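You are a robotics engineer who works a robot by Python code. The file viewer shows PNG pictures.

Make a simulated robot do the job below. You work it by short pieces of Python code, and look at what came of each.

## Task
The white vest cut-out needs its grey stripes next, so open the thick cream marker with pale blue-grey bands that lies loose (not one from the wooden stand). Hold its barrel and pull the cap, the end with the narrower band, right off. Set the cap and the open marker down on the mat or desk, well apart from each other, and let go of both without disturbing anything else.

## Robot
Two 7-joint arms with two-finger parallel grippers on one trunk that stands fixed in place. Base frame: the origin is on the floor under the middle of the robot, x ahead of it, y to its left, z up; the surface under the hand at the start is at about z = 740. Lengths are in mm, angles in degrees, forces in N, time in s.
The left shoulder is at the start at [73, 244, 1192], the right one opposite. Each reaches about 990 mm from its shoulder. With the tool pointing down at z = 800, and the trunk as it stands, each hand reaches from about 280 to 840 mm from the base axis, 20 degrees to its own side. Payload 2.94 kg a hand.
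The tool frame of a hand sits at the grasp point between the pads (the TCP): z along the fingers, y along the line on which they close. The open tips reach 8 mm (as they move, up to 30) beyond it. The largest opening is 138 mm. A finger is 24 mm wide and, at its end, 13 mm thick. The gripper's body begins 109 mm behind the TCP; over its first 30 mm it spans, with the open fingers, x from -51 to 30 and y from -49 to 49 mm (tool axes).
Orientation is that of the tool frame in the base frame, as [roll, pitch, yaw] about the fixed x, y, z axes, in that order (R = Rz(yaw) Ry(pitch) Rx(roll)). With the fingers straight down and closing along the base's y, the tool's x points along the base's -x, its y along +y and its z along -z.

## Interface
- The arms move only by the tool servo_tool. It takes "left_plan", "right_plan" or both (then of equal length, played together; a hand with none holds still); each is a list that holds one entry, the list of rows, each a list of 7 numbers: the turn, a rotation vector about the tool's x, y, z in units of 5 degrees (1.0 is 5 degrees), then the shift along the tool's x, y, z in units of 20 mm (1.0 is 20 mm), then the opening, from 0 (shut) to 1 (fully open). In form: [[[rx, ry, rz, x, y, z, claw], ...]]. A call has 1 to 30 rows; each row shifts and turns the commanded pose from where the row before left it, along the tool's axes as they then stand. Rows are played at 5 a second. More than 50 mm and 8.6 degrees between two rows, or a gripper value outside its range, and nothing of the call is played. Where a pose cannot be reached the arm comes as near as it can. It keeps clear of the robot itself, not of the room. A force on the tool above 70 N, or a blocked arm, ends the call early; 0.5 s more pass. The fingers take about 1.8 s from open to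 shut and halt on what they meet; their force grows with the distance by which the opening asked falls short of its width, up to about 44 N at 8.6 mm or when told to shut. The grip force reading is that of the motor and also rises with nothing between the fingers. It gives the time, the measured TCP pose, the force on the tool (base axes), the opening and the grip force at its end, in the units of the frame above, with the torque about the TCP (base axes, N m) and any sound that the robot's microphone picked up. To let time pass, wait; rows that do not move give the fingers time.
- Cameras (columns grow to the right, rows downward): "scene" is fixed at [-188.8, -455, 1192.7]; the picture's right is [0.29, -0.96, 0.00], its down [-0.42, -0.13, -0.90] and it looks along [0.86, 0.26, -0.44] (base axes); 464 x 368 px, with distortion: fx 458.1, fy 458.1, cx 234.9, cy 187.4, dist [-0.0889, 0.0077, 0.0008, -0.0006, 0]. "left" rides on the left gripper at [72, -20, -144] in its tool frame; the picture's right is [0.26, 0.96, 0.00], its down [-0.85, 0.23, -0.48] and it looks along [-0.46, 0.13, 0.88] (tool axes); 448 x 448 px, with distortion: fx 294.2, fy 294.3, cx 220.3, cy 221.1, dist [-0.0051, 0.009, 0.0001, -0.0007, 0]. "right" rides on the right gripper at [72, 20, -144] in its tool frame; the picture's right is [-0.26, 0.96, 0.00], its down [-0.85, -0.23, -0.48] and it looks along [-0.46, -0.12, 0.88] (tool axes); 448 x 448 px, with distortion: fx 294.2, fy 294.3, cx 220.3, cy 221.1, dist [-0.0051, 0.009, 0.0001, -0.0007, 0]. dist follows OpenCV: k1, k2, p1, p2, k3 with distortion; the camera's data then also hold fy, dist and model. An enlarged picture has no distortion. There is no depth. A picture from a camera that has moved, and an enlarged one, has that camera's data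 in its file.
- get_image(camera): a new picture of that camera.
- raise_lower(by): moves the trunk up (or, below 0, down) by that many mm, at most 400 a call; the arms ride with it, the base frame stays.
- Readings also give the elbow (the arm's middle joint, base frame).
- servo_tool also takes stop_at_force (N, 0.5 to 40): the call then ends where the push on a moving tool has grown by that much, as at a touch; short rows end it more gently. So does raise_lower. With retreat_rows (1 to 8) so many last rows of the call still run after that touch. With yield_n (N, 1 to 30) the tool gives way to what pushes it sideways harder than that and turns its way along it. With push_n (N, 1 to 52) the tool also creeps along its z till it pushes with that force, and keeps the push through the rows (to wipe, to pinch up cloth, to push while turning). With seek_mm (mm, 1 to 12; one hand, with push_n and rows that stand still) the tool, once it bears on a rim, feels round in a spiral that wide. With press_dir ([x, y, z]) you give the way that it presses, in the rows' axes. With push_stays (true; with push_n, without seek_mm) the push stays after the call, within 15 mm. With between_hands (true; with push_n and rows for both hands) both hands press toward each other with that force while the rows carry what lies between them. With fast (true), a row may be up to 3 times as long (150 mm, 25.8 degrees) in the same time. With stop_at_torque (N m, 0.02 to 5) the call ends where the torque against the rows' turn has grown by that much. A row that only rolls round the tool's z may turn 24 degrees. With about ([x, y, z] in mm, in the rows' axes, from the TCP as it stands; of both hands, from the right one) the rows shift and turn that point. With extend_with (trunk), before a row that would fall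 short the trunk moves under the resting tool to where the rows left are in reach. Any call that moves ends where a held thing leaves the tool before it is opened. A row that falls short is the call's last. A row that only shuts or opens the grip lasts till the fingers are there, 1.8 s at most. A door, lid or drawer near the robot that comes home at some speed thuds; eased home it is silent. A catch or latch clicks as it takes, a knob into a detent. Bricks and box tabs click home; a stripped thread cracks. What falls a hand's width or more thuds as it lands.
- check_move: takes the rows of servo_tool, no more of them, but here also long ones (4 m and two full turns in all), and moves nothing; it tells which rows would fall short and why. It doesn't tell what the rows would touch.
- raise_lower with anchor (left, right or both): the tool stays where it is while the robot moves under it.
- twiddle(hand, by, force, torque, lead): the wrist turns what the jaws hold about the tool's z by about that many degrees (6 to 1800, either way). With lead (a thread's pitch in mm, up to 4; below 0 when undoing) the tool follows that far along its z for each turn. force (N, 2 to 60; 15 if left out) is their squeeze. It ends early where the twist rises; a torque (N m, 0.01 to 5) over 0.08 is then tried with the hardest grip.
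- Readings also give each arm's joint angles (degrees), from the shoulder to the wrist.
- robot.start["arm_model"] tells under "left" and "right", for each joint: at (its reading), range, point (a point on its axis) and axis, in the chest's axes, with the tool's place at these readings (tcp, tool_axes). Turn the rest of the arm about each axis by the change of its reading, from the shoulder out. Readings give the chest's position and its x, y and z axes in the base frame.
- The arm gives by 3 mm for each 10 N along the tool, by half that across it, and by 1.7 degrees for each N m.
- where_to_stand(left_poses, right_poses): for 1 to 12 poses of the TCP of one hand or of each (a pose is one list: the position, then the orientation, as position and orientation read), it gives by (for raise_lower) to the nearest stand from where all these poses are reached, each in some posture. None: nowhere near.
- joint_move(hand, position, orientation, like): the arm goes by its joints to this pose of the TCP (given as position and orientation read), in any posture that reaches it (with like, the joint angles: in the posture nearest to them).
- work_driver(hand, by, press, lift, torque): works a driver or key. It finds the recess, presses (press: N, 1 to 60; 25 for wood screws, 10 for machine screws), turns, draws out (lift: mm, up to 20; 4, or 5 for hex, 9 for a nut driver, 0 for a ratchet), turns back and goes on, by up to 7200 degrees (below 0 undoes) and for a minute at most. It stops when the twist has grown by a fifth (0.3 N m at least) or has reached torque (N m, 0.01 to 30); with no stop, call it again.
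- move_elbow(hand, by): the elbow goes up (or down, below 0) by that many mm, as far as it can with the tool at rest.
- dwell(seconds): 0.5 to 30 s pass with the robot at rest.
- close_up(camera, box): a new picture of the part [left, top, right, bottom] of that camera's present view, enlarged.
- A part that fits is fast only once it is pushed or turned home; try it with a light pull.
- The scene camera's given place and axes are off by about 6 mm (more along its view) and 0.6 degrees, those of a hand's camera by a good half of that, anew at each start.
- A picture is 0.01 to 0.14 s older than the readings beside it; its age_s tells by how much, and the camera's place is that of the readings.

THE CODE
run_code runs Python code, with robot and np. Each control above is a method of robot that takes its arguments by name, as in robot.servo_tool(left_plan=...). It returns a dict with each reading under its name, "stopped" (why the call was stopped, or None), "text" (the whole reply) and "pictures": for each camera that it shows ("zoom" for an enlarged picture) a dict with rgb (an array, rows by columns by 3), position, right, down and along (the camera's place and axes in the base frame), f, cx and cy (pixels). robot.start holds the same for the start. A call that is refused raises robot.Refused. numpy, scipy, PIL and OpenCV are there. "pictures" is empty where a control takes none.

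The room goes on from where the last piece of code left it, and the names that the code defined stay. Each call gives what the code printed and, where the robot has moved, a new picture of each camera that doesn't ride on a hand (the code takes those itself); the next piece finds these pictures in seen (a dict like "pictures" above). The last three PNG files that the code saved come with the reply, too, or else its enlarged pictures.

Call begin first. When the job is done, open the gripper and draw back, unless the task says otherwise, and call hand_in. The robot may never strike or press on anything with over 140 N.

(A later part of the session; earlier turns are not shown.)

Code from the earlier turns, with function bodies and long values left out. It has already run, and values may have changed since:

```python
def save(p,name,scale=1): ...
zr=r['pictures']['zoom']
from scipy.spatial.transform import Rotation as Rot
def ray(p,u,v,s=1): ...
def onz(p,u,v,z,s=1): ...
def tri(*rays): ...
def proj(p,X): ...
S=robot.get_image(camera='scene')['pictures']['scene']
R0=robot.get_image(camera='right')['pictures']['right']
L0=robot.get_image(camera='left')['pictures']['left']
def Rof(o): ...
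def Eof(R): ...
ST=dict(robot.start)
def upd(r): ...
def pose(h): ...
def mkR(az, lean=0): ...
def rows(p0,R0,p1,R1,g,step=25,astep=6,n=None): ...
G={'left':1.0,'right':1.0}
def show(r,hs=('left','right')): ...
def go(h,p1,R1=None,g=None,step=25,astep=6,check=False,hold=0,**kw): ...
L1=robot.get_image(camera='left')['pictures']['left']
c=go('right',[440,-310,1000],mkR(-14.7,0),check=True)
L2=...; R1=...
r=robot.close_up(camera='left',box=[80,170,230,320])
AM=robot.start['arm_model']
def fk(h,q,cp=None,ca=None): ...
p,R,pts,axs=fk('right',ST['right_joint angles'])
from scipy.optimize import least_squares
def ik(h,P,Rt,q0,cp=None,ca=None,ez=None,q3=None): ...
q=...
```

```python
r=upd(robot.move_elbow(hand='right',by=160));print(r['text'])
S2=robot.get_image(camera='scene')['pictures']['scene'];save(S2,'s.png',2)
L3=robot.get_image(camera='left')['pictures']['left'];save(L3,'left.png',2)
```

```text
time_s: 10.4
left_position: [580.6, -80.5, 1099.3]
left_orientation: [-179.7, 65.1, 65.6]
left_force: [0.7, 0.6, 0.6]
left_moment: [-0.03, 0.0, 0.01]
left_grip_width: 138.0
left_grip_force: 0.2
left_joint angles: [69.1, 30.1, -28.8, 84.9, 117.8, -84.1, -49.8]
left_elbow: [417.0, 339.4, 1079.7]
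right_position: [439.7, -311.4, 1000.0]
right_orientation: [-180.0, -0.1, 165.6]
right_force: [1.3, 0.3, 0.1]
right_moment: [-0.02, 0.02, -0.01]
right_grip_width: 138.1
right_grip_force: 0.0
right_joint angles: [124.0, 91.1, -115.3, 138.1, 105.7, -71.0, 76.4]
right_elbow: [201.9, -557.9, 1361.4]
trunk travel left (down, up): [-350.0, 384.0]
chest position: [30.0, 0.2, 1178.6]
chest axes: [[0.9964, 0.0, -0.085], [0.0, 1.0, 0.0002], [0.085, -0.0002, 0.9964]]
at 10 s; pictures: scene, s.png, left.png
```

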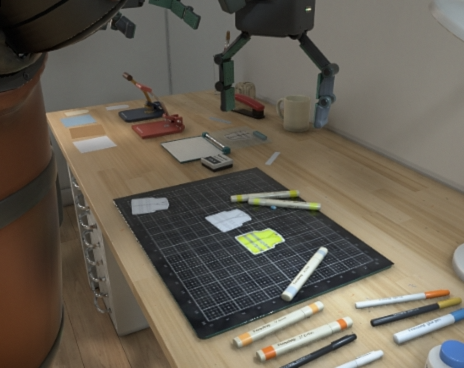

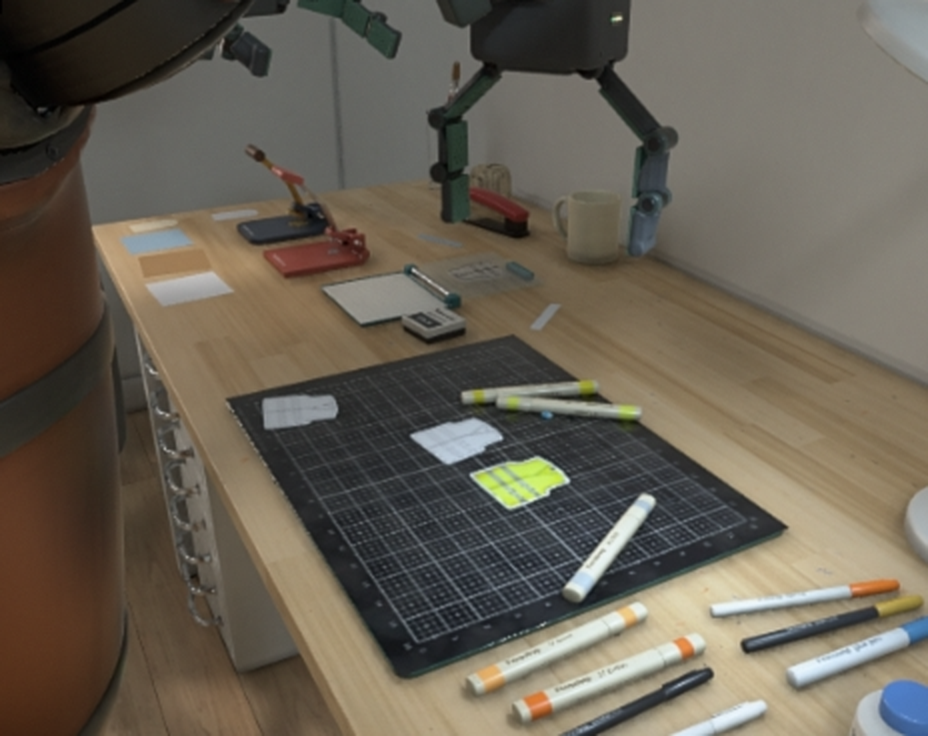

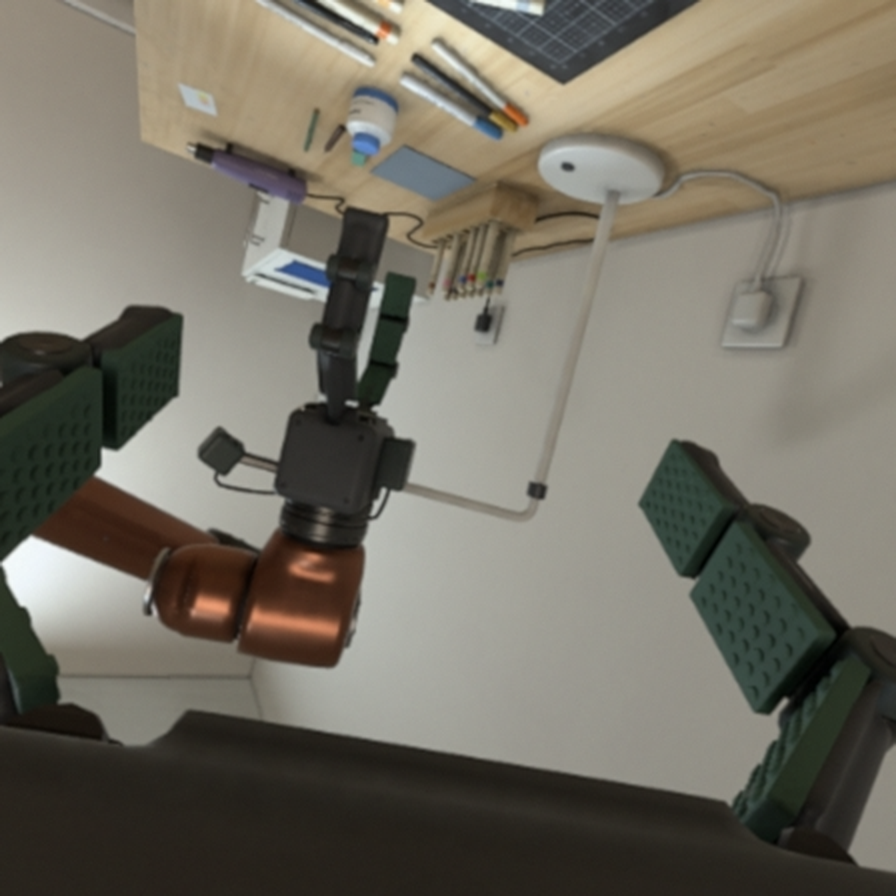

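```python
LAMP=np.array([300,-565,1155.])
def segd(a,b,X):
    t=np.clip((X-a)@(b-a)/((b-a)@(b-a)),0,1);return np.linalg.norm(a+t*(b-a)-X)
def clr(pts): return round(min(segd(pts[i],pts[i+1],LAMP) for i in range(1,6)))
print('now',clr(fk('right',ST['right_joint angles'])[2]),'start',clr(fk('right',AM['right']['at'])[2]),'low',clr(fk('right',[54.8, 83.6, -32.6, 137.5, 101.6, -98.7, 82.3])[2]))
cp0=np.array(ST['chest position'])
for dz in (0,100,200,300):
  for lean in (0,10):
    q=np.array(ST['right_joint angles'])
    print('dz',dz,'lean',lean)
    for ez in (1400,1350,1300,1250,1200,1100,1000):
        q,e=ik('right',np.array([373,-367,775.]),mkR(-14.7,lean),q,cp=cp0+[0,0,dz],ez=ez+dz);pp=fk('right',q,cp=cp0+[0,0,dz])[2];print('   ',q.round(),round(e,1),pp[3].round(),clr(pp))
```

```text
now 200 start 159 low 75
dz 0 lean 0
    [ 106.   85. -147.  139.   58.  -41.   94.] 0.7 [ 242. -559. 1305.] 82
    [ 106.   85. -147.  139.   57.  -41.   94.] 0.3 [ 242. -559. 1304.] 82
    [ 104.   86. -145.  139.   58.  -42.   93.] 0.0 [ 238. -563. 1300.] 79
    [  78.   92. -113.  140.   61.  -53.   86.] 0.0 [ 199. -592. 1250.] 65
    [ 47.  92. -76. 141.  64. -63.  81.] 0.0 [ 167. -608. 1200.] 78
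    [ 14.  80. -35. 139.  64. -81.  74.] 0.0 [ 119. -610. 1100.] 132
    [  4.  63. -18. 138.  59. -98.  66.] 0.0 [  85. -578. 1000.] 188
dz 0 lean 10
    [  99.   89. -147.  143.   32.  -45.  108.] 0.8 [ 219. -576. 1286.] 77
    [  99.   89. -147.  143.   32.  -45.  109.] 0.4 [ 219. -576. 1286.] 76
    [  99.   89. -147.  143.   32.  -45.  109.] 0.1 [ 219. -576. 1285.] 76
    [  84.   93. -128.  144.   36.  -51.  102.] 0.4 [ 194. -592. 1258.] 79
    [  76.   93. -119.  144.   38.  -53.   99.] 2.7 [ 186. -597. 1246.] 81
    [  6.  80. -34. 144.  47. -78.  79.] 0.9 [  91. -613. 1096.] 160
    [ -2.  64. -19. 143.  44. -92.  68.] 0.0 [  53. -580. 1000.] 208
dz 100 lean 0
    [  91.   72. -147.  127.   39.  -31.  111.] 1.3 [ 306. -533. 1342.] 105
    [  91.   72. -147.  127.   39.  -31.  111.] 0.9 [ 306. -533. 1341.] 105
    [  90.   72. -147.  127.   39.  -31.  111.] 0.5 [ 306. -533. 1341.] 105
    [  90.   72. -147.  127.   39.  -31.  111.] 0.1 [ 306. -533. 1341.] 104
    [  73.   80. -123.  129.   47.  -43.   97.] 0.0 [ 255. -572. 1300.] 70
    [ 28.  79. -67. 130.  52. -64.  79.] 0.0 [ 161. -601. 1200.] 86
    [  6.  65. -36. 128.  49. -82.  66.] 0.0 [  92. -577. 1100.] 154
dz 100 lean 10
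    [  85.   75. -147.  129.   15.  -38.  128.] 1.5 [ 289. -548. 1325.] 83
    [  85.   75. -147.  129.   15.  -38.  128.] 1.1 [ 289. -548. 1325.] 83
    [  85.   75. -147.  129.   15.  -39.  128.] 0.6 [ 290. -548. 1324.] 83
    [  85.   75. -147.  129.   14.  -39.  128.] 0.2 [ 290. -548. 1324.] 83
    [  74.   80. -132.  131.   21.  -44.  117.] 0.0 [ 255. -572. 1300.] 68
    [ 24.  80. -70. 133.  33. -61.  89.] 0.0 [ 143. -606. 1200.] 112
    [  0.  65. -37. 132.  33. -77.  71.] 0.0 [  62. -580. 1100.] 180
dz 200 lean 0
    [  79.   60. -147.  112.   25.  -23.  128.] 2.1 [ 345. -500. 1363.] 132
    [  79.   60. -147.  112.   25.  -23.  128.] 1.7 [ 345. -500. 1362.] 132
    [  79.   60. -147.  112.   24.  -23.  128.] 1.2 [ 345. -500. 1362.] 132
    [  79.   60. -147.  112.   24.  -23.  128.] 0.8 [ 345. -500. 1362.] 131
    [  79.   60. -147.  112.   24.  -23.  128.] 0.3 [ 345. -500. 1361.] 131
    [  51.   71. -107.  115.   42.  -43.   94.] 0.0 [ 246. -566. 1300.] 74
    [ 16.  65. -58. 115.  43. -65.  71.] 0.0 [ 132. -570. 1200.] 114
dz 200 lean 10
    [  75.   61. -147.  113.    3.  -33.  145.] 2.3 [ 333. -510. 1349.] 113
    [  75.   61. -147.  113.    3.  -33.  145.] 1.9 [ 333. -510. 1348.] 112
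    [  75.   61. -147.  113.    3.  -33.  145.] 1.4 [ 333. -510. 1348.] 112
    [  75.   61. -147.  113.    3.  -33.  145.] 1.0 [ 333. -510. 1347.] 112
    [  75.   61. -147.  113.    3.  -33.  146.] 0.5 [ 334. -510. 1347.] 112
    [  52.   71. -115.  117.   18.  -43.  114.] 0.0 [ 244. -567. 1300.] 74
    [ 12.  66. -61. 118.  26. -60.  80.] 0.0 [ 109. -575. 1200.] 140
dz 300 lean 0
    [  68.   49. -147.   93.   13.  -15.  143.] 3.0 [ 356. -462. 1376.] 154
    [  68.   49. -147.   92.   13.  -15.  144.] 2.5 [ 356. -461. 1376.] 154
    [  68.   49. -147.   92.   13.  -15.  144.] 2.1 [ 356. -461. 1375.] 154
    [  68.   49. -147.   92.   13.  -15.  144.] 1.6 [ 356. -461. 1375.] 153
    [  68.   49. -147.   92.   13.  -15.  144.] 1.2 [ 356. -461. 1375.] 153
    [  68.   49. -147.   92.   13.  -15.  144.] 0.2 [ 356. -461. 1374.] 153
    [ 34.  60. -91.  98.  41. -43.  84.] 0.0 [ 213. -541. 1300.] 96
dz 300 lean 10
    [  65.   49. -147.   94.   -5.  -27.  160.] 3.1 [ 347. -468. 1365.] 141
    [  65.   49. -147.   94.   -5.  -27.  160.] 2.7 [ 347. -468. 1365.] 141
    [  65.   49. -147.   94.   -5.  -27.  160.] 2.2 [ 347. -468. 1364.] 141
    [  65.   49. -147.   94.   -5.  -27.  160.] 1.7 [ 347. -467. 1364.] 140
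    [  65.   49. -147.   94.   -5.  -27.  160.] 1.3 [ 347. -467. 1364.] 140
    [  65.   49. -147.   94.   -5.  -27.  160.] 0.3 [ 347. -467. 1363.] 140
    [ 33.  61. -97.  99.  18. -41. 103.] 0.0 [ 203. -546. 1300.] 102
at 10 s; pictures: none, as the robot has not moved
```

```python
c=go('left',[370,-40,1010],mkR(-100,68),check=True)
q,e=ik('left',np.array([370,-40,1010.]),mkR(-100,68),np.array(ST['left_joint angles']));print(q.round(),e,fk('left',q)[2].round())
if 'every row' in c['text']:
    go('left',[370,-40,1010],mkR(-100,68))
    L4=robot.get_image(camera='left')['pictures']['left'];save(L4,'left.png',2)
    uv=proj(L4,LAMP);print(uv)
    r=robot.close_up(camera='left',box=[int(uv[0]-70),int(uv[1]-70),int(uv[0]+70),int(uv[1]+70)]);Z4=r['pictures']['zoom'];save(Z4,'z1.png',2)
```

```text
every row is in reach
[ 30.  38. -23. 142.  92. -67. -22.] 0.00012526946710094666 [[  50.  176. 1177.]
 [  61.  249. 1179.]
 [ 107.  313. 1100.]
 [ 242.  450.  919.]
 [ 297.  369.  979.]
 [ 411.  195. 1106.]
 [ 402.  144. 1086.]]
t 13.0 stopped None
  left [370.3, -38.8, 1011.0] [-180.0, 68.2, 79.7] F [-0.1, -0.3, 0.6] M [0.01, -0.01, 0.0] w 138.0 gf 0.1 
     q [35.3, 47.5, -30.2, 141.7, 95.8, -55.6, -23.6] elb [261.1, 491.1, 967.3]
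[194.53405298 252.85571111]
at 13 s; pictures: scene, left.png, z1.png
```

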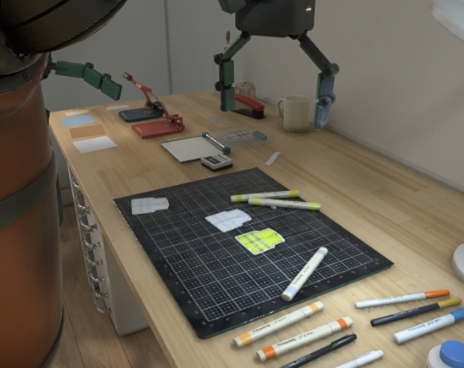

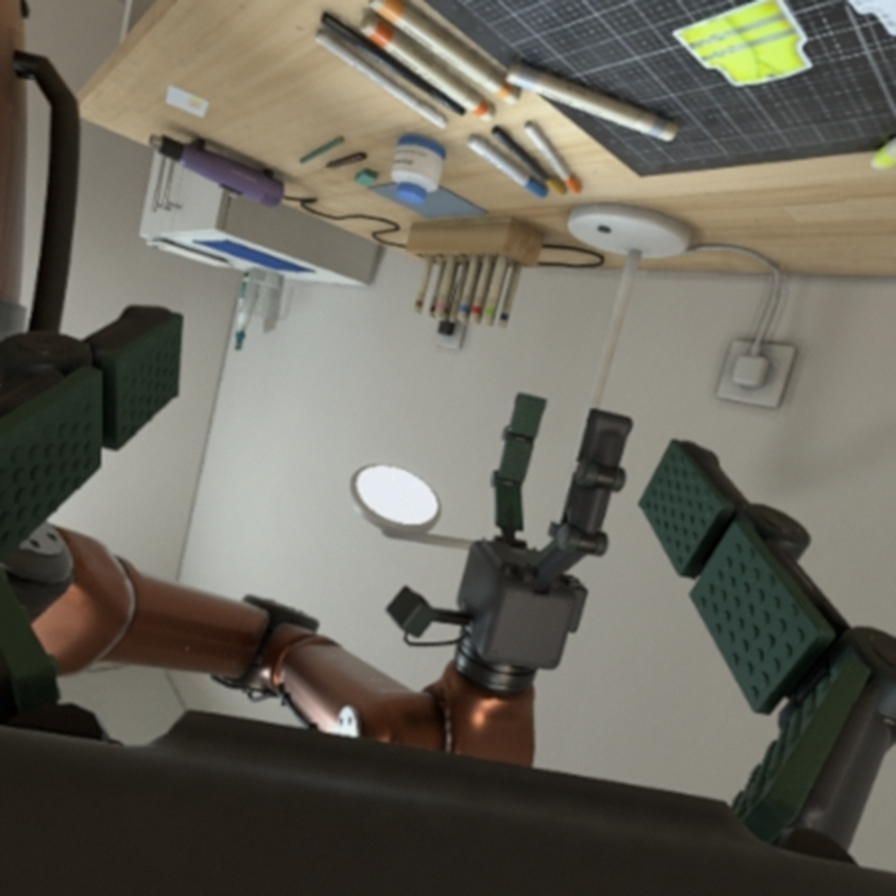

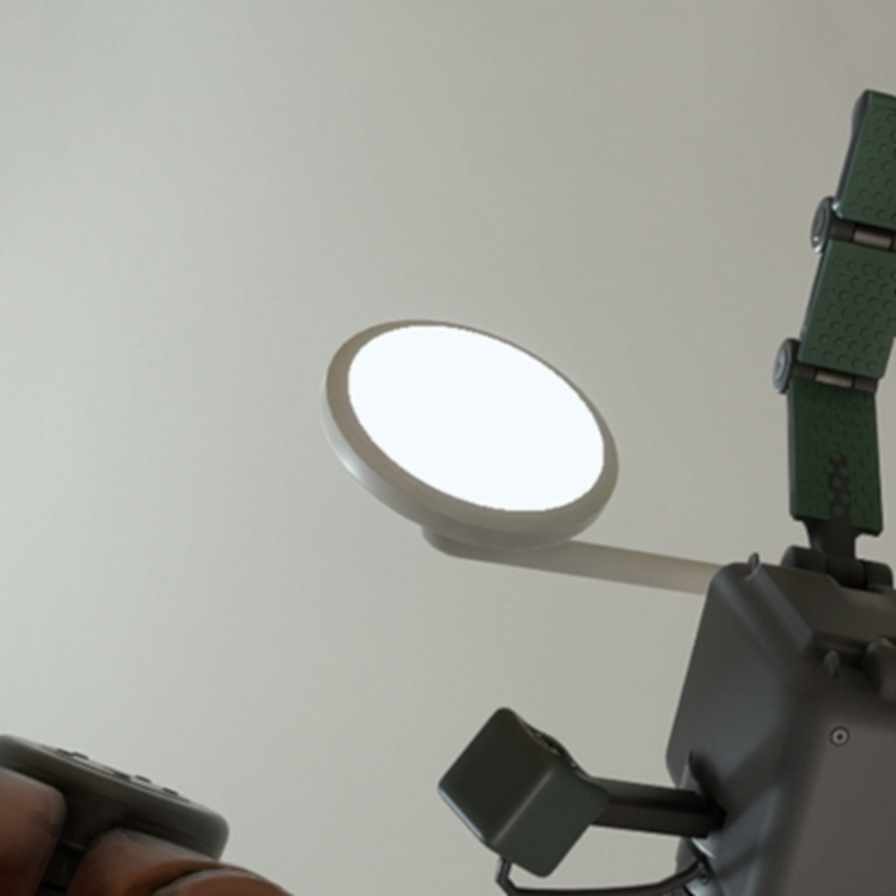

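```python
o,d=ray(Z4,472,428,2)
for y in(-520,-550,-580):
    X=o+d*(y-o[1])/d[1];print(X.round(),'r',np.linalg.norm(X-o)*155/2/Z4['f'])
print(tri(ray(Z4,455,548,2),ray(L2,320,464,2)))
# scan: right hand positions, clearance while the elbow swings down
for P,Rt in [([450,-150,1000],mkR(30,0)),([480,-60,1000],mkR(45,0)),([520,0,1000],mkR(60,0)),([420,-50,1000],mkR(60,0)),([600,-100,1000],mkR(45,0))]:
    q=np.array(ST['right_joint angles']);print(P)
    for ez in (1400,1300,1200,1150,1100,1050,1000):
        q,e=ik('right',np.array(P,float),Rt,q,ez=ez);pp=fk('right',q)[2];print('   ',q.round(),round(e,1),pp[3].round(),clr(pp))
```

```text
[ 310. -520. 1134.] r 54.3676872908538
[ 307. -550. 1141.] r 56.906256347236074
[ 304. -580. 1147.] r 59.44482540361835
(array([ 314.3, -509.5, 1177.7]), [3.5, 3.5])
[450, -150, 1000]
    [ 124.   67. -107.  135.  109.  -64.   52.] 0.0 [ 314. -450. 1400.] 261
    [ 99.  68. -78. 136. 104. -82.  57.] 0.0 [ 338. -488. 1300.] 167
    [ 78.  62. -53. 136.  99. -99.  60.] 0.0 [ 354. -491. 1200.] 102
    [  70.   57.  -43.  135.   97. -107.   61.] 0.0 [ 361. -481. 1150.] 104
    [  64.   51.  -36.  135.   95. -115.   62.] 0.1 [ 364. -465. 1108.] 127
    [  64.   51.  -36.  135.   95. -115.   62.] 0.8 [ 364. -465. 1107.] 127
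    [  64.   51.  -36.  135.   95. -115.   62.] 1.5 [ 363. -466. 1106.] 128
[480, -60, 1000]
    [ 123.   52. -103.  124.  112.  -64.   41.] 0.0 [ 366. -368. 1400.] 300
    [102.  53. -79. 125. 103. -82.  47.] 0.0 [ 395. -406. 1300.] 228
    [ 85.  48. -59. 125.  96. -99.  50.] 0.0 [ 410. -408. 1200.] 194
    [  77.   43.  -50.  125.   93. -108.   50.] 0.0 [ 413. -396. 1150.] 199
    [  72.   39.  -44.  124.   90. -115.   50.] 0.1 [ 413. -381. 1111.] 214
    [  72.   39.  -44.  125.   90. -115.   50.] 0.8 [ 412. -381. 1110.] 214
    [  72.   39.  -44.  125.   90. -115.   50.] 1.5 [ 412. -381. 1109.] 214
[520, 0, 1000]
    [ 124.   41. -103.  111.  117.  -63.   23.] 0.0 [ 387. -301. 1400.] 334
    [105.  43. -81. 112. 104. -82.  30.] 0.0 [ 421. -342. 1300.] 275
    [ 88.  38. -62. 112.  94. -99.  32.] 0.0 [ 435. -344. 1200.] 250
    [  81.   34.  -53.  112.   89. -108.   32.] 0.0 [ 435. -332. 1150.] 256
    [  76.   29.  -47.  112.   85. -115.   32.] 0.2 [ 432. -317. 1113.] 267
    [  76.   29.  -47.  112.   84. -115.   32.] 0.9 [ 432. -318. 1112.] 267
    [  76.   29.  -47.  112.   84. -115.   32.] 1.6 [ 432. -318. 1112.] 267
[420, -50, 1000]
    [122.  53. -98. 134. 110. -64.  37.] 0.0 [ 363. -374. 1400.] 297
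    [102.  53. -76. 134. 103. -82.  42.] 0.0 [ 396. -405. 1300.] 229
    [ 85.  47. -58. 134.  99. -99.  45.] 0.0 [ 412. -404. 1200.] 197
    [  78.   43.  -50.  134.   96. -107.   46.] 0.0 [ 415. -393. 1150.] 203
    [  72.   38.  -44.  134.   94. -115.   46.] 0.1 [ 414. -377. 1109.] 218
    [  72.   38.  -44.  134.   94. -115.   46.] 0.8 [ 413. -377. 1108.] 218
    [  72.   38.  -44.  134.   94. -115.   46.] 1.5 [ 413. -377. 1107.] 218
[600, -100, 1000]
    [ 124.   47. -113.  102.  121.  -63.   18.] 0.0 [ 376. -341. 1400.] 315
    [103.  52. -85. 104. 104. -82.  27.] 0.0 [ 401. -395. 1300.] 237
    [ 85.  47. -61. 104.  92. -99.  29.] 0.0 [ 413. -401. 1200.] 200
    [  78.   42.  -50.  103.   86. -108.   29.] 0.0 [ 416. -389. 1150.] 206
    [  73.   38.  -43.  103.   81. -115.   28.] 0.2 [ 416. -374. 1115.] 220
    [  73.   38.  -43.  103.   81. -115.   28.] 0.9 [ 416. -374. 1114.] 220
    [  73.   38.  -42.  103.   81. -115.   28.] 1.6 [ 416. -374. 1113.] 220
at 13 s; pictures: none, as the robot has not moved
```

```python
LAMP=np.array([305,-548,1150.])
for dz in (0,100,200,300,380):
  for lean in (0,10):
    q=np.array([14,80,-35,139,64,-81,74.])
    print('dz',dz,'lean',lean)
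    for q3 in (-60,-45,-30,-15,0):
        q,e=ik('right',np.array([373,-367,775.]),mkR(-14.7,lean),q,cp=cp0+[0,0,dz],q3=q3);pp=fk('right',q,cp=cp0+[0,0,dz])[2];print('   ',q.round(),round(e,1),pp[3].round(),clr(pp))
```

```text
dz 0 lean 0
    [ 34.  90. -60. 140.  64. -68.  79.] 0.0 [ 152. -612. 1172.] 85
    [ 21.  85. -45. 140.  64. -75.  77.] 0.0 [ 134. -613. 1136.] 104
    [ 11.  77. -30. 139.  63. -85.  72.] 0.0 [ 110. -606. 1078.] 136
    [   3.   59.  -15.  138.   57. -102.   64.] 0.0 [  79. -563.  974.] 187
    [   2.   44.   -8.  137.   49. -115.   55.] 0.6 [  69. -506.  904.] 214
dz 0 lean 10
    [ 24.  90. -58. 144.  46. -66.  86.] 4.8 [ 130. -616. 1163.] 115
    [ 13.  85. -43. 144.  47. -72.  82.] 2.6 [ 108. -617. 1127.] 135
    [  3.  77. -30. 144.  47. -81.  76.] 0.0 [  81. -608. 1074.] 163
    [ -4.  56. -15. 143.  42. -99.  62.] 0.0 [  41. -553.  958.] 211
    [  -4.   32.   -5.  141.   29. -115.   43.] 0.4 [  30. -445.  858.] 229
dz 100 lean 0
    [ 23.  77. -60. 129.  52. -67.  77.] 0.0 [ 148. -600. 1184.] 90
    [ 12.  71. -45. 129.  51. -76.  71.] 0.0 [ 116. -592. 1138.] 119
    [  3.  59. -30. 128.  47. -87.  62.] 0.0 [  76. -562. 1072.] 161
    [  -3.   39.  -15.  126.   36. -103.   47.] 0.0 [  39. -480.  982.] 208
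    [  -2.   15.   -1.  123.   16. -115.   23.] 0.1 [  39. -343.  913.] 226
dz 100 lean 10
    [ 16.  78. -60. 133.  34. -65.  85.] 0.0 [ 121. -604. 1176.] 122
    [  5.  71. -45. 132.  34. -72.  76.] 0.0 [  84. -593. 1131.] 152
    [ -4.  58. -30. 132.  32. -82.  64.] 0.0 [  38. -557. 1063.] 190
    [ -9.  36. -15. 130.  23. -95.  44.] 0.0 [  -5. -461.  972.] 225
    [  -7.    9.   -0.  127.    7. -105.   18.] 0.0 [  -0. -308.  909.] 229
dz 200 lean 0
    [ 17.  65. -60. 115.  44. -64.  72.] 0.0 [ 137. -572. 1205.] 102
    [  7.  58. -45. 114.  41. -72.  63.] 0.0 [  95. -552. 1159.] 135
    [ -0.  46. -30. 113.  35. -83.  52.] 0.0 [  52. -505. 1103.] 176
    [ -4.  28. -15. 111.  24. -93.  36.] 0.0 [  21. -419. 1043.] 212
    [ -4.   9.  -0. 108.   9. -99.  16.] 0.0 [  25. -307. 1007.] 226
dz 200 lean 10
    [ 11.  65. -60. 118.  26. -61.  80.] 0.0 [ 106. -574. 1198.] 134
    [  1.  57. -45. 117.  25. -67.  68.] 0.0 [  60. -550. 1154.] 167
    [ -7.  44. -30. 116.  22. -75.  54.] 0.0 [  12. -497. 1098.] 202
    [-11.  26. -15. 114.  14. -83.  35.] 0.0 [ -22. -402. 1041.] 227
    [-10.   5.  -0. 112.   3. -88.  14.] 0.0 [ -16. -283. 1009.] 229
dz 300 lean 0
    [ 14.  53. -60.  97.  39. -58.  65.] 0.0 [ 129. -528. 1237.] 119
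    [  6.  46. -45.  96.  35. -65.  55.] 0.0 [  88. -500. 1200.] 150
    [  0.  35. -30.  94.  28. -73.  43.] 0.0 [  51. -449. 1159.] 183
    [ -3.  21. -15.  92.  19. -80.  29.] 0.0 [  30. -376. 1124.] 211
    [ -2.   7.  -0.  90.   7. -83.  14.] 0.0 [  34. -294. 1104.] 225
dz 300 lean 10
    [  9.  53. -60.  99.  21. -53.  74.] 0.0 [  97. -530. 1232.] 148
    [  1.  45. -45.  98.  20. -58.  61.] 0.0 [  51. -498. 1196.] 178
    [ -6.  34. -30.  97.  16. -64.  47.] 0.0 [  11. -443. 1158.] 207
    [ -9.  19. -15.  96.  10. -69.  30.] 0.0 [ -11. -364. 1125.] 226
    [ -8.   4.  -0.  94.   2. -72.  13.] 0.0 [  -5. -275. 1106.] 229
dz 380 lean 0
    [ 14.  43. -60.  79.  38. -51.  58.] 0.0 [ 133. -479. 1271.] 138
    [  8.  36. -45.  78.  33. -57.  48.] 0.0 [  98. -450. 1243.] 162
    [  3.  27. -30.  76.  25. -63.  37.] 0.0 [  71. -405. 1216.] 188
    [  1.  17. -15.  74.  17. -67.  25.] 0.0 [  58. -349. 1195.] 209
    [  2.   6.  -0.  72.   7. -69.  13.] 0.0 [  63. -290. 1184.] 221
dz 380 lean 10
    [  9.  43. -60.  81.  20. -44.  70.] 0.0 [  99. -482. 1267.] 162
    [  2.  36. -45.  80.  18. -49.  57.] 0.0 [  61. -450. 1240.] 187
    [ -2.  27. -30.  79.  14. -53.  42.] 0.0 [  32. -402. 1214.] 209
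    [ -5.  15. -15.  78.   9. -57.  28.] 0.0 [  17. -340. 1194.] 224
    [ -4.   4.  -0.  77.   2. -58.  14.] 0.0 [  23. -276. 1183.] 229
at 13 s; pictures: none, as the robot has not moved
```

```python
go('left',[470,60,1000],mkR(-90,25))
r=upd(robot.raise_lower(by=300));show(r);print(ST['chest position'],ST['chest axes'])
def sim(h,wps,q=None,n=6,q3=None):
    if q is None:q=np.array(ST[h+'_joint angles'],float)
    p0,R0=fk(h,q)[:2]
    for p1,R1 in wps:
        p1=np.array(p1,float);rv=Rot.from_matrix(R0.T@R1).as_rotvec()
        for i in range(1,n+1):
            P=p0+(p1-p0)*i/n
            q,e=ik(h,P,R0@Rot.from_rotvec(rv*i/n).as_matrix(),q,q3=q3);pp=fk(h,q)[2]
            print('  ',P.round(),q.round(),round(e,1),pp[3].round(),clr(pp))
        p0,R0=p1,R1
    return q
p,R=pose('right');q=np.array(ST['right_joint angles'])
for q3 in (-90,-60,-40,-30,-22):
    q,e=ik('right',p,R,q,q3=q3);pp=fk('right',q)[2];print(q.round(),round(e,1),pp[3].round(),clr(pp))
    if q3==-30:qq=q
sim('right',[([400,-340,1000],mkR(-14.7,10)),([373,-367,775],mkR(-14.7,10))],q=qq)
```

```text
t 15.2 stopped None
  left [470.6, 59.6, 999.8] [179.9, 24.9, 89.7] F [0.4, 0.2, 0.2] M [-0.02, 0.05, 0.0] w 138.0 gf 0.0 
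     q [63.2, 55.6, -40.3, 133.2, 93.3, -85.1, -3.8] elb [349.9, 485.6, 1113.9]
t 19.2 stopped None
  left [470.2, 60.0, 1298.3] [179.9, 24.8, 89.7] F [-0.2, -0.3, 0.5] M [-0.02, -0.01, -0.02] w 138.0 gf 0.0 
     q [61.1, 53.3, -43.3, 127.3, 93.2, -84.4, -8.0] elb [325.1, 480.2, 1423.5]
  right [438.2, -310.5, 1299.0] [-180.0, -0.1, 165.6] F [0.1, 0.4, -0.1] M [0.02, 0.0, 0.0] w 138.1 gf 0.1 
     q [82.3, 87.4, -72.8, 133.0, 102.8, -83.7, 77.4] elb [197.2, -573.3, 1588.1]
[1.7, 0.1, 1479.1] [[1.0, 0.0, -0.0019], [0.0, 1.0, 0.0002], [0.0019, -0.0002, 1.0]]
[ 97.  88. -90. 133. 104. -78.  76.] 0.0 [ 193. -564. 1621.] 444
[ 72.  86. -60. 133. 102. -88.  78.] 0.0 [ 200. -579. 1560.] 416
[ 56.  80. -40. 133.  99. -98.  80.] 0.0 [ 209. -581. 1502.] 366
[  49.   75.  -30.  132.   97. -105.   81.] 0.0 [ 216. -576. 1462.] 326
[  44.   69.  -22.  132.   95. -113.   81.] 0.0 [ 225. -565. 1421.] 283
   [ 432. -315. 1249.] [  42.   75.  -32.  135.   89. -100.   80.] 0.0 [ 197. -583. 1442.] 310
   [ 425. -320. 1199.] [ 35.  75. -35. 137.  79. -95.  79.] 0.0 [ 179. -588. 1420.] 286
   [ 419. -325. 1150.] [ 29.  74. -39. 138.  69. -91.  79.] 0.0 [ 162. -590. 1398.] 256
   [ 413. -330. 1100.] [ 24.  72. -43. 136.  59. -86.  78.] 0.0 [ 145. -589. 1374.] 226
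   [ 406. -335. 1050.] [ 19.  70. -47. 134.  49. -82.  78.] 0.0 [ 129. -586. 1349.] 198
   [ 400. -340. 1000.] [ 15.  67. -51. 130.  40. -77.  77.] 0.0 [ 113. -579. 1324.] 174
   [ 396. -344.  962.] [ 13.  65. -53. 125.  37. -74.  76.] 0.0 [ 105. -573. 1308.] 158
   [ 391. -349.  925.] [ 11.  62. -55. 120.  33. -70.  75.] 0.0 [  98. -565. 1291.] 147
   [ 386. -354.  888.] [ 10.  60. -56. 115.  30. -66.  74.] 0.0 [  92. -556. 1275.] 140
   [ 382. -358.  850.] [  9.  57. -58. 109.  28. -62.  73.] 0.0 [  88. -546. 1258.] 140
   [ 378. -362.  812.] [  8.  54. -59. 103.  26. -58.  72.] 0.0 [  85. -533. 1242.] 146
   [ 373. -367.  775.] [  8.  51. -60.  96.  25. -54.  71.] 0.0 [  83. -519. 1225.] 157
at 19 s; pictures: scene
```

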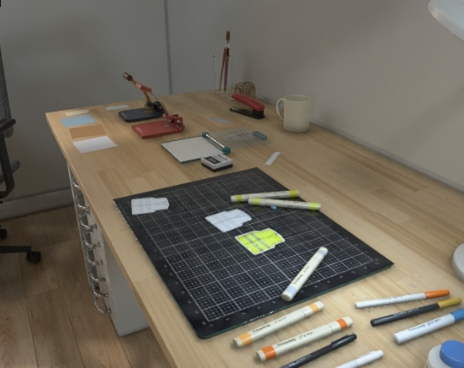

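```python
def C(): 
    pp=fk('right',ST['right_joint angles'])[2];c=clr(pp);print('   lamp clearance',c);return c
r=upd(robot.move_elbow(hand='right',by=-150));show(r,('right',));C()
RG=mkR(-14.7,10)
go('right',[420,-315,1200],RG);C()
go('right',[405,-320,1100],RG);C()
```

```text
t 21.0 stopped None
  right [439.6, -311.3, 1299.1] [179.9, -0.1, 165.5] F [0.1, 0.7, -0.3] M [0.03, 0.03, -0.01] w 138.1 gf 0.0 
     q [45.9, 71.5, -25.5, 131.9, 96.1, -109.2, 81.1] elb [221.2, -570.9, 1439.2]
   lamp clearance 302
t 22.6 stopped None
  right [419.3, -313.3, 1201.0] [180.0, 10.0, 165.2] F [-0.2, -0.2, -0.8] M [0.03, -0.05, -0.01] w 138.1 gf 0.1 
     q [34.3, 77.2, -38.0, 143.6, 71.1, -92.5, 84.5] elb [167.9, -595.4, 1426.1]
   lamp clearance 290
t 24.2 stopped None
  right [404.1, -320.7, 1098.7] [180.0, 9.9, 165.2] F [0.3, 0.2, -0.7] M [0.03, 0.0, 0.02] w 138.1 gf 0.0 
     q [23.7, 72.9, -46.4, 140.1, 53.2, -85.6, 82.7] elb [142.5, -593.7, 1372.3]
   lamp clearance 228
at 24 s; pictures: scene
```

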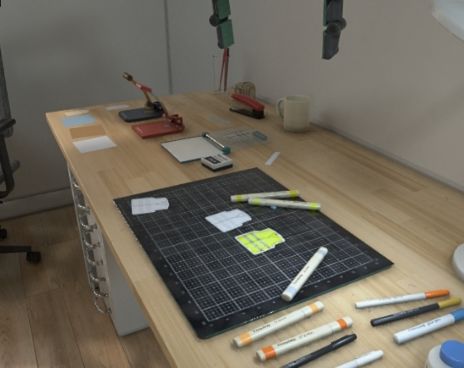

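```python
p,R=pose('right');q=np.array(ST['right_joint angles'])
for q3 in (-40,-30,-20,-10):
    q,e=ik('right',p,R,q,q3=q3);pp=fk('right',q)[2];print(q.round(),round(e,1),pp[3].round(),clr(pp))
r=upd(robot.move_elbow(hand='right',by=-120));show(r,('right',));C()
if C()>180:
    go('right',[390,-335,1000],RG)
if C()>170:
    go('right',[385,-350,920],RG);C()
R2=robot.get_image(camera='right')['pictures']['right'];save(R2,'right.png',2)
```

```text
[ 19.  69. -40. 140.  52. -90.  80.] 0.0 [ 132. -584. 1345.] 216
[ 12.  59. -30. 139.  49. -99.  73.] 0.0 [ 114. -559. 1285.] 195
[   7.   44.  -20.  138.   41. -112.   62.] 0.0 [  96. -501. 1208.] 191
[   6.   40.  -17.  137.   38. -115.   59.] 0.6 [  93. -479. 1188.] 197
t 25.6 stopped None
  right [404.5, -320.8, 1098.8] [179.8, 10.0, 165.3] F [-0.2, -0.1, 0.6] M [0.01, 0.02, -0.02] w 138.1 gf 0.1 
     q [9.8, 53.5, -25.6, 138.4, 45.9, -104.3, 69.3] elb [107.2, -540.2, 1251.0]
   lamp clearance 191
   lamp clearance 191
t 27.1 stopped None
  right [390.8, -336.6, 999.8] [-179.6, 10.0, 165.4] F [-1.0, -0.1, -0.3] M [0.03, -0.01, -0.02] w 138.1 gf 0.1 
     q [1.9, 51.7, -32.3, 129.6, 33.7, -91.2, 64.1] elb [58.3, -530.7, 1234.6]
   lamp clearance 181
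t 28.4 stopped None
  right [386.4, -348.4, 921.2] [179.8, 10.2, 165.2] F [-0.1, 1.2, -0.1] M [-0.01, -0.02, -0.04] w 138.1 gf 0.0 
     q [-1.4, 48.7, -35.7, 119.0, 28.0, -80.0, 60.2] elb [36.2, -517.2, 1217.7]
   lamp clearance 168
at 28 s; pictures: scene, right.png
```

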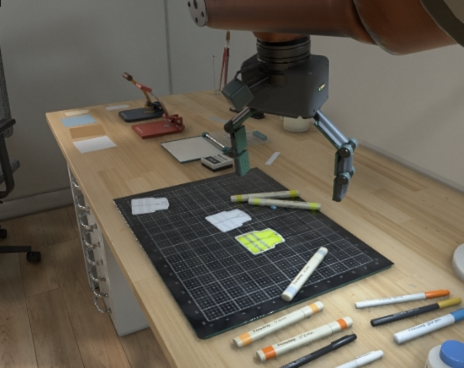

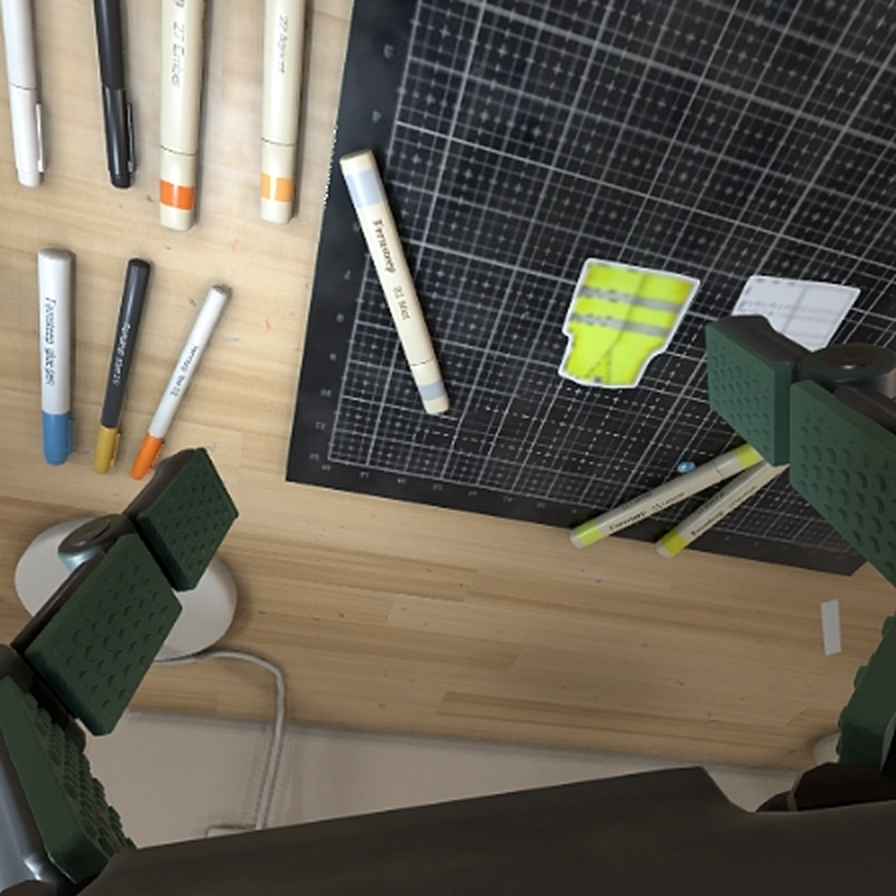

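```python
def zoom(cam,X,half,name=None,base=None):
    if base is None: base=robot.get_image(camera=cam)['pictures'][cam]
    uv=proj(base,X);H,W=base['rgb'].shape[:2]
    u=int(np.clip(uv[0],half,W-half));v=int(np.clip(uv[1],half,H-half))
    z=robot.close_up(camera=cam,box=[u-half,v-half,u+half,v+half])['pictures']['zoom']
    if name: save(z,name,2)
    return z
Z2=zoom('right',[410,-378,755],80,'z1.png')
r=upd(robot.move_elbow(hand='right',by=-60));show(r,('right',));C()
go('right',[373,-367,850],RG,g=0.3,hold=5);C()
R3=robot.get_image(camera='right')['pictures']['right'];save(R3,'right.png',2)
Z3=zoom('right',[405,-378,755],110,'z2.png')
```

```text
t 29.8 stopped None
  right [386.3, -348.8, 921.2] [179.8, 10.2, 165.2] F [-0.4, -0.1, 0.7] M [0.0, 0.0, 0.0] w 138.1 gf 0.0 
     q [-7.2, 32.3, -21.5, 117.3, 20.1, -88.9, 43.9] elb [0.7, -441.5, 1157.8]
   lamp clearance 195
t 31.4 stopped None
  right [370.5, -366.6, 849.1] [-180.0, 9.8, 165.2] F [-0.3, -0.8, 0.1] M [-0.03, 0.03, 0.01] w 41.3 gf 0.1 
     q [-9.5, 31.3, -23.1, 107.1, 17.9, -77.8, 41.3] elb [-16.2, -431.2, 1154.2]
   lamp clearance 191
at 31 s; pictures: scene, z1.png, right.png, z2.png
```

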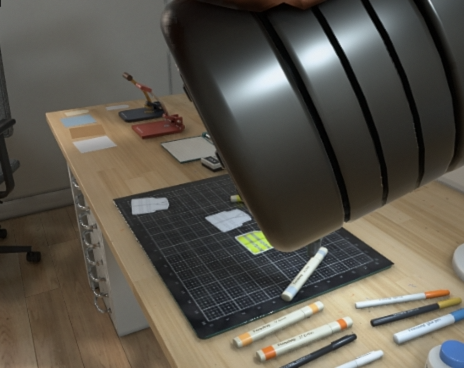

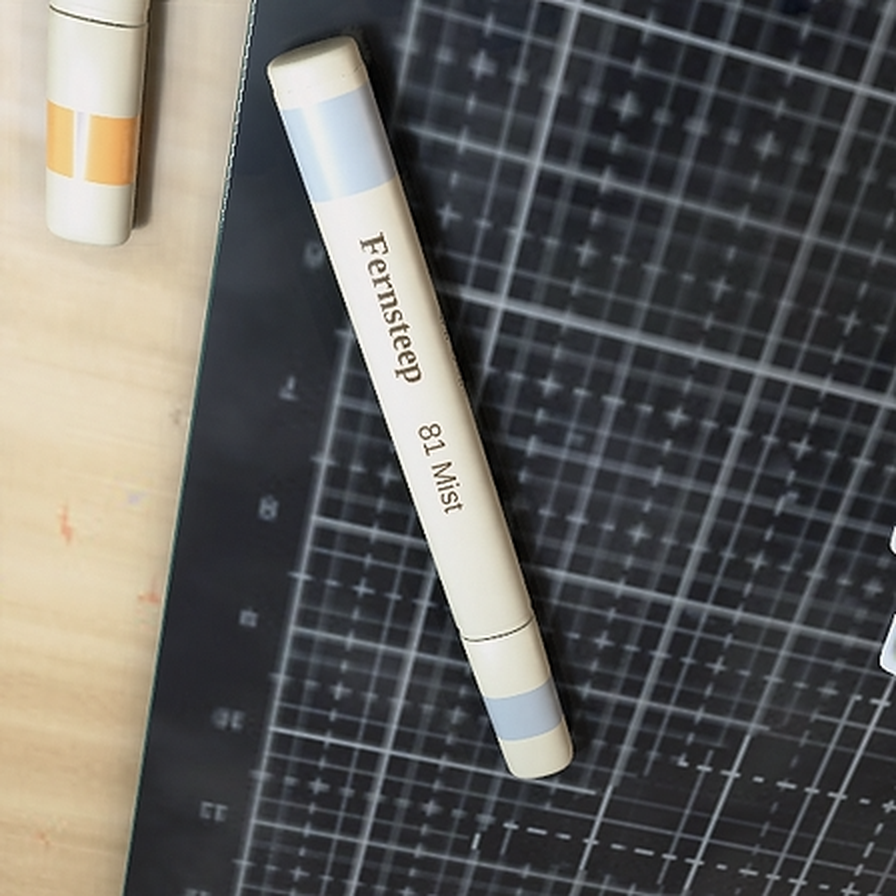

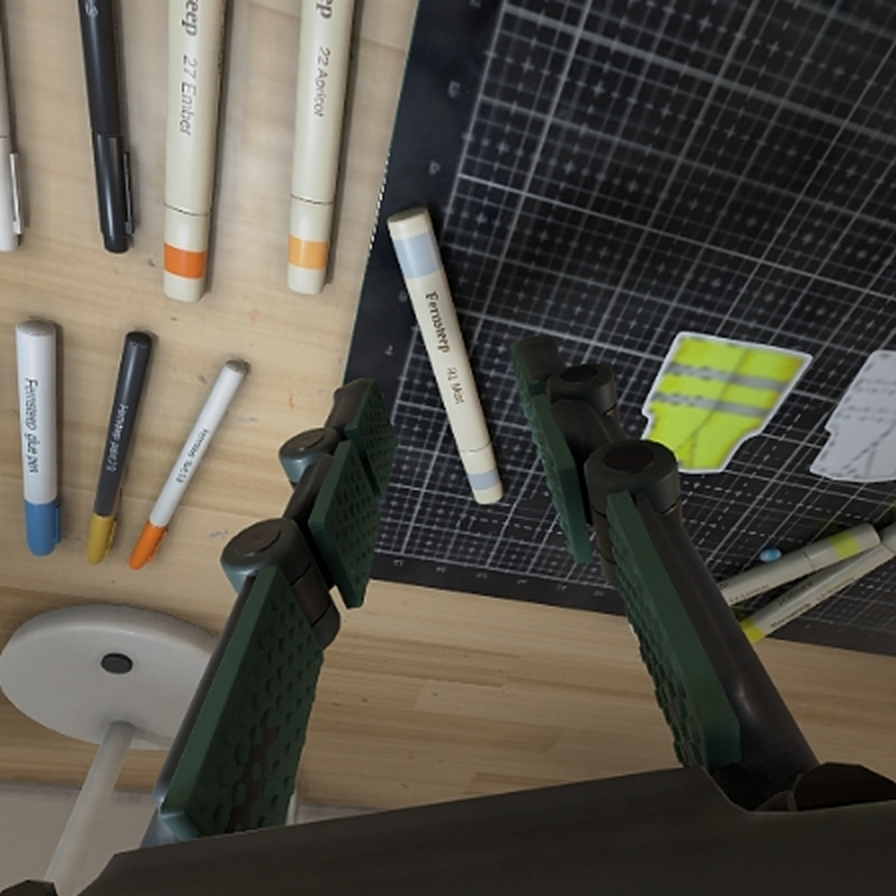

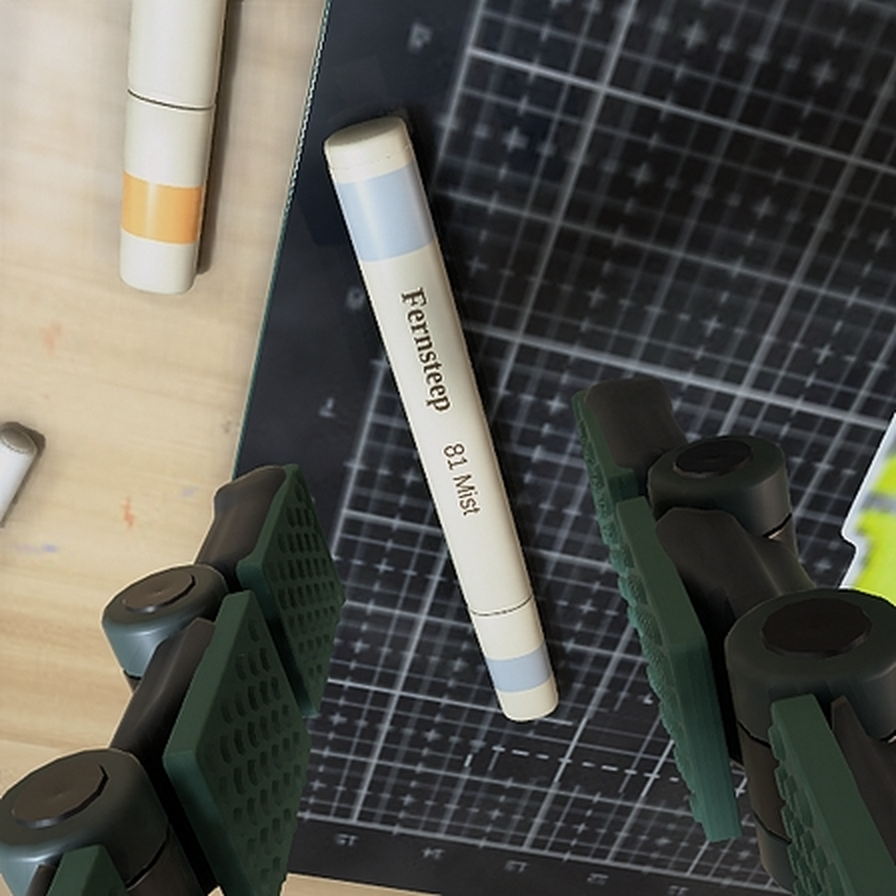

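```python
print('F',tri(ray(zr,455,266,2),ray(Z2,373,237,2),ray(Z3,414,292,2)))
print('t',tri(ray(zr,434,543,2),ray(Z2,453,509,2),ray(Z3,471,512,2)))
print('seam',tri(ray(zr,421,682,2),ray(Z2,499,636,2),ray(Z3,503,611,2)))
print('matcorner',tri(ray(R0,358,455,2),ray(R1,238,444,2),ray(R2,286,481,2)))
print('grid',tri(ray(zr,583,46,2),ray(Z3,471,48,2)))
for z in (748,751,754):
    for Z,pts in [(Z3,[(328,160),(410,143),(470,606),(534,592),(503,703),(557,693)]),(Z2,[(271,85),(364,62),(462,632),(531,615),(505,757),(573,742)])]:
        P=np.array([onz(Z,u,v,z,2) for u,v in pts]);m=(P[::2]+P[1::2])/2
        print(z,m.round(1).tolist(),np.linalg.norm(P[::2]-P[1::2],axis=1).round(1),np.degrees(np.arctan2(*(m[2]-m[0])[[1,0]])).round(1))
def intool(h,pic,u,v,axis,val,s=2):
    p,R=pose(h);o,d=ray(pic,u,v,s);o=R.T@(o-p);d=R.T@d
    return (o+d*(val-o[axis])/d[axis]).round(1)
for uv,y in [((298,466),-20.65),((345,595),-20.65),((250,585),-20.65),((313,714),-20.65),((573,395),20.65)]:
    print(uv,intool('right',Z3,*uv,1,y),intool('right',Z3,*uv,0,12),intool('right',Z3,*uv,0,-12))
```

```text
F (array([ 367.4, -365.5,  763.2]), [0.8, 0.9, 0.7])
t (array([ 416.6, -379.9,  764.6]), [1.0, 1.1, 0.8])
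seam (array([ 446.1, -387.6,  761.6]), [0.3, 0.8, 0.7])
matcorner (array([ 481.4, -513.9,  751.8]), [0.9, 1.2, 1.6])
grid (array([ 338.9, -335.1,  749.3]), [1.1, 1.1])
748 [[344.5, -361.0, 748.0], [452.7, -389.4, 748.0], [485.8, -398.4, 748.0]] [15.8 16.  14.4] -14.8
748 [[343.3, -362.5, 748.0], [450.1, -391.2, 748.0], [482.5, -399.6, 748.0]] [16.3 15.  15.5] -14.9
751 [[343.7, -360.5, 751.0], [450.5, -388.5, 751.0], [483.1, -397.5, 751.0]] [15.6 15.8 14.2] -14.8
751 [[342.8, -361.9, 751.0], [448.6, -390.4, 751.0], [480.6, -398.6, 751.0]] [16.1 14.8 15.4] -14.9
754 [[342.9, -360.0, 754.0], [448.2, -387.7, 754.0], [480.5, -396.5, 754.0]] [15.4 15.6 14. ] -14.8
754 [[342.4, -361.4, 754.0], [447.1, -389.5, 754.0], [478.8, -397.7, 754.0]] [16.  14.7 15.2] -14.9
(298, 466) [  8.  -20.7  35.4] [ 12.  -18.2  24.3] [-12.  -33.   90.5]
(345, 595) [-17.2 -20.7  37. ] [ 12.   -7.7 -21.5] [-12.  -18.3  26.5]
(250, 585) [ 11.8 -20.7 -12.2] [ 12.  -20.5 -12.7] [-12.  -36.2  38.8]
(313, 714) [-12.  -20.7  -6.6] [ 12.   -9.3 -45.3] [-12.  -20.7  -6.6]
(573, 395) [ 55.5  20.6 -95.4] [12.  24.  24.7] [-12.   25.9  91. ]
at 31 s; pictures: none, as the robot has not moved
```

```python
a=np.radians(-14.8);D=np.array([np.cos(a),np.sin(a),0]);N=np.array([-D[1],D[0],0])
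E0=np.array([338,-359.1,756.])
for uv in [(195,280),(160,292),(125,285),(212,110)]:
    X=onz(Z3,*uv,753,2);print(X.round(1),'s',((X-E0)@D).round(1),'n',((X-E0)@N).round(1))
print('vests',[onz(R2,*uv,749,2).round() for uv in [(588,258),(700,278),(636,388),(560,372),(750,276),(860,288)]])
print('vest2',[onz(L0,*uv,745,2).round() for uv in [(364,290),(463,252),(486,345),(385,358)]])
def both(pl,Rl,pr,Rr,gl=None,gr=None,step=25,astep=6,check=False,hold=0,n=None,**kw):
    gl=G['left'] if gl is None else gl;gr=G['right'] if gr is None else gr
    pl=np.array(pl,float);pr=np.array(pr,float)
    if n is None:n=max(len(rows(*pose('left'),pl,Rl,gl,step,astep)),len(rows(*pose('right'),pr,Rr,gr,step,astep)))
    L=rows(*pose('left'),pl,Rl,gl,n=n)+[[0]*6+[gl]]*hold;Rr_=rows(*pose('right'),pr,Rr,gr,n=n)+[[0]*6+[gr]]*hold
    if check:
        r=robot.check_move(left_plan=[L],right_plan=[Rr_]);print(r['text']);return r
    G['left']=gl;G['right']=gr
    r=upd(robot.servo_tool(left_plan=[L],right_plan=[Rr_],**kw));show(r);return r
for lr,ll in [(10,10),(8,8),(5,10),(10,15)]:
    Rr=mkR(90,lr);Rl=mkR(-90,ll)
    print(lr,ll,end=' ')
    both(np.array([440,-125,830])-22*Rl[:,2],Rl,np.array([440,-215,830])-22*Rr[:,2],Rr,gl=0.25,check=True,n=25)
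sim('right',[([440,-220,850],mkR(90,10))]);
sim('left',[([440,-120,850],mkR(-90,10))]);
```

```text
[ 347.  -402.4  753. ] s 19.7 n -39.6
[ 345.5 -409.8  753. ] s 20.2 n -47.1
[ 340.8 -414.7  753. ] s 16.9 n -53.0
[ 322.6 -380.6  753. ] s -9.4 n -24.7
vests [array([ 443., -284.,  749.]), array([ 485., -235.,  749.]), array([ 536., -288.,  749.]), array([ 501., -324.,  749.]), array([ 499., -211.,  749.]), array([ 539., -157.,  749.])]
vest2 [array([546., -81., 745.]), array([504., -22., 745.]), array([561.,  11., 745.]), array([590., -56., 745.])]
10 10 every row is in reach
8 8 every row is in reach
5 10 every row is in reach
10 15 every row is in reach
   [ 382. -343.  850.] [ -7.  35. -28. 107.  22. -75.  29.] 0.0 [   5. -451. 1164.] 192
   [ 393. -318.  850.] [ -3.  38. -33. 107.  27. -73.  16.] 0.0 [  30. -466. 1173.] 189
   [ 405. -294.  850.] [  2.  40. -38. 106.  32. -71.   3.] 0.0 [  59. -475. 1182.] 182
   [ 417. -269.  850.] [  7.  41. -43. 104.  37. -70. -12.] 0.0 [  92. -479. 1191.] 173
   [ 428. -245.  850.] [ 13.  42. -48. 102.  42. -70. -26.] 0.0 [ 127. -475. 1198.] 165
   [ 440. -220.  850.] [ 19.  41. -53.  98.  47. -71. -41.] 0.0 [ 163. -466. 1205.] 156
   [ 465.   31. 1225.] [ 58.  47. -52. 127.  82. -82.  -6.] 0.0 [ 335.  454. 1384.] 724
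   [4.60e+02 1.00e+00 1.15e+03] [ 55.  41. -60. 123.  71. -80.  -5.] 0.0 [ 338.  422. 1343.] 664
   [ 455.  -30. 1075.] [ 52.  34. -67. 116.  62. -78.  -4.] 0.0 [ 337.  385. 1306.] 609
   [ 450.  -60. 1000.] [ 50.  26. -74. 106.  55. -74.  -5.] 0.0 [ 331.  343. 1272.] 561
   [445. -90. 925.] [ 48.  18. -79.  93.  51. -70.  -6.] 0.0 [ 321.  294. 1244.] 522
   [ 440. -120.  850.] [ 46.   8. -83.  75.  49. -64.  -9.] 0.0 [ 304.  233. 1221.] 492
at 31 s; pictures: scene
```

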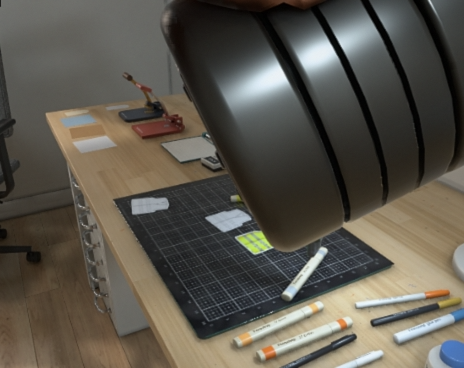

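```python
RG=mkR(-14.8,8)
Cg=E0+38*D-2.9*N; Cg[2]=750
Pg=Cg-22*RG[:,2];print(Pg)
go('right',Pg+[0,0,28],RG,g=0.25,step=12,hold=2);C()
Z5=zoom('right',Cg+30*D,110,'z1.png')
p,R=pose('right');print(Pg+[0,0,28]-p)
```

```text
[ 371.03826827 -370.82860071  771.78589751]
t 32.9 stopped None
  right [371.9, -371.9, 800.6] [-179.6, 8.4, 165.1] F [-0.8, -0.1, 0.3] M [-0.01, 0.01, 0.04] w 34.4 gf 0.6 
     q [-7.4, 29.4, -24.5, 97.4, 18.1, -71.9, 39.5] elb [1.4, -422.4, 1144.8]
   lamp clearance 200
[-0.86173173  1.07139929 -0.81410249]
at 33 s; pictures: scene, z1.png
```

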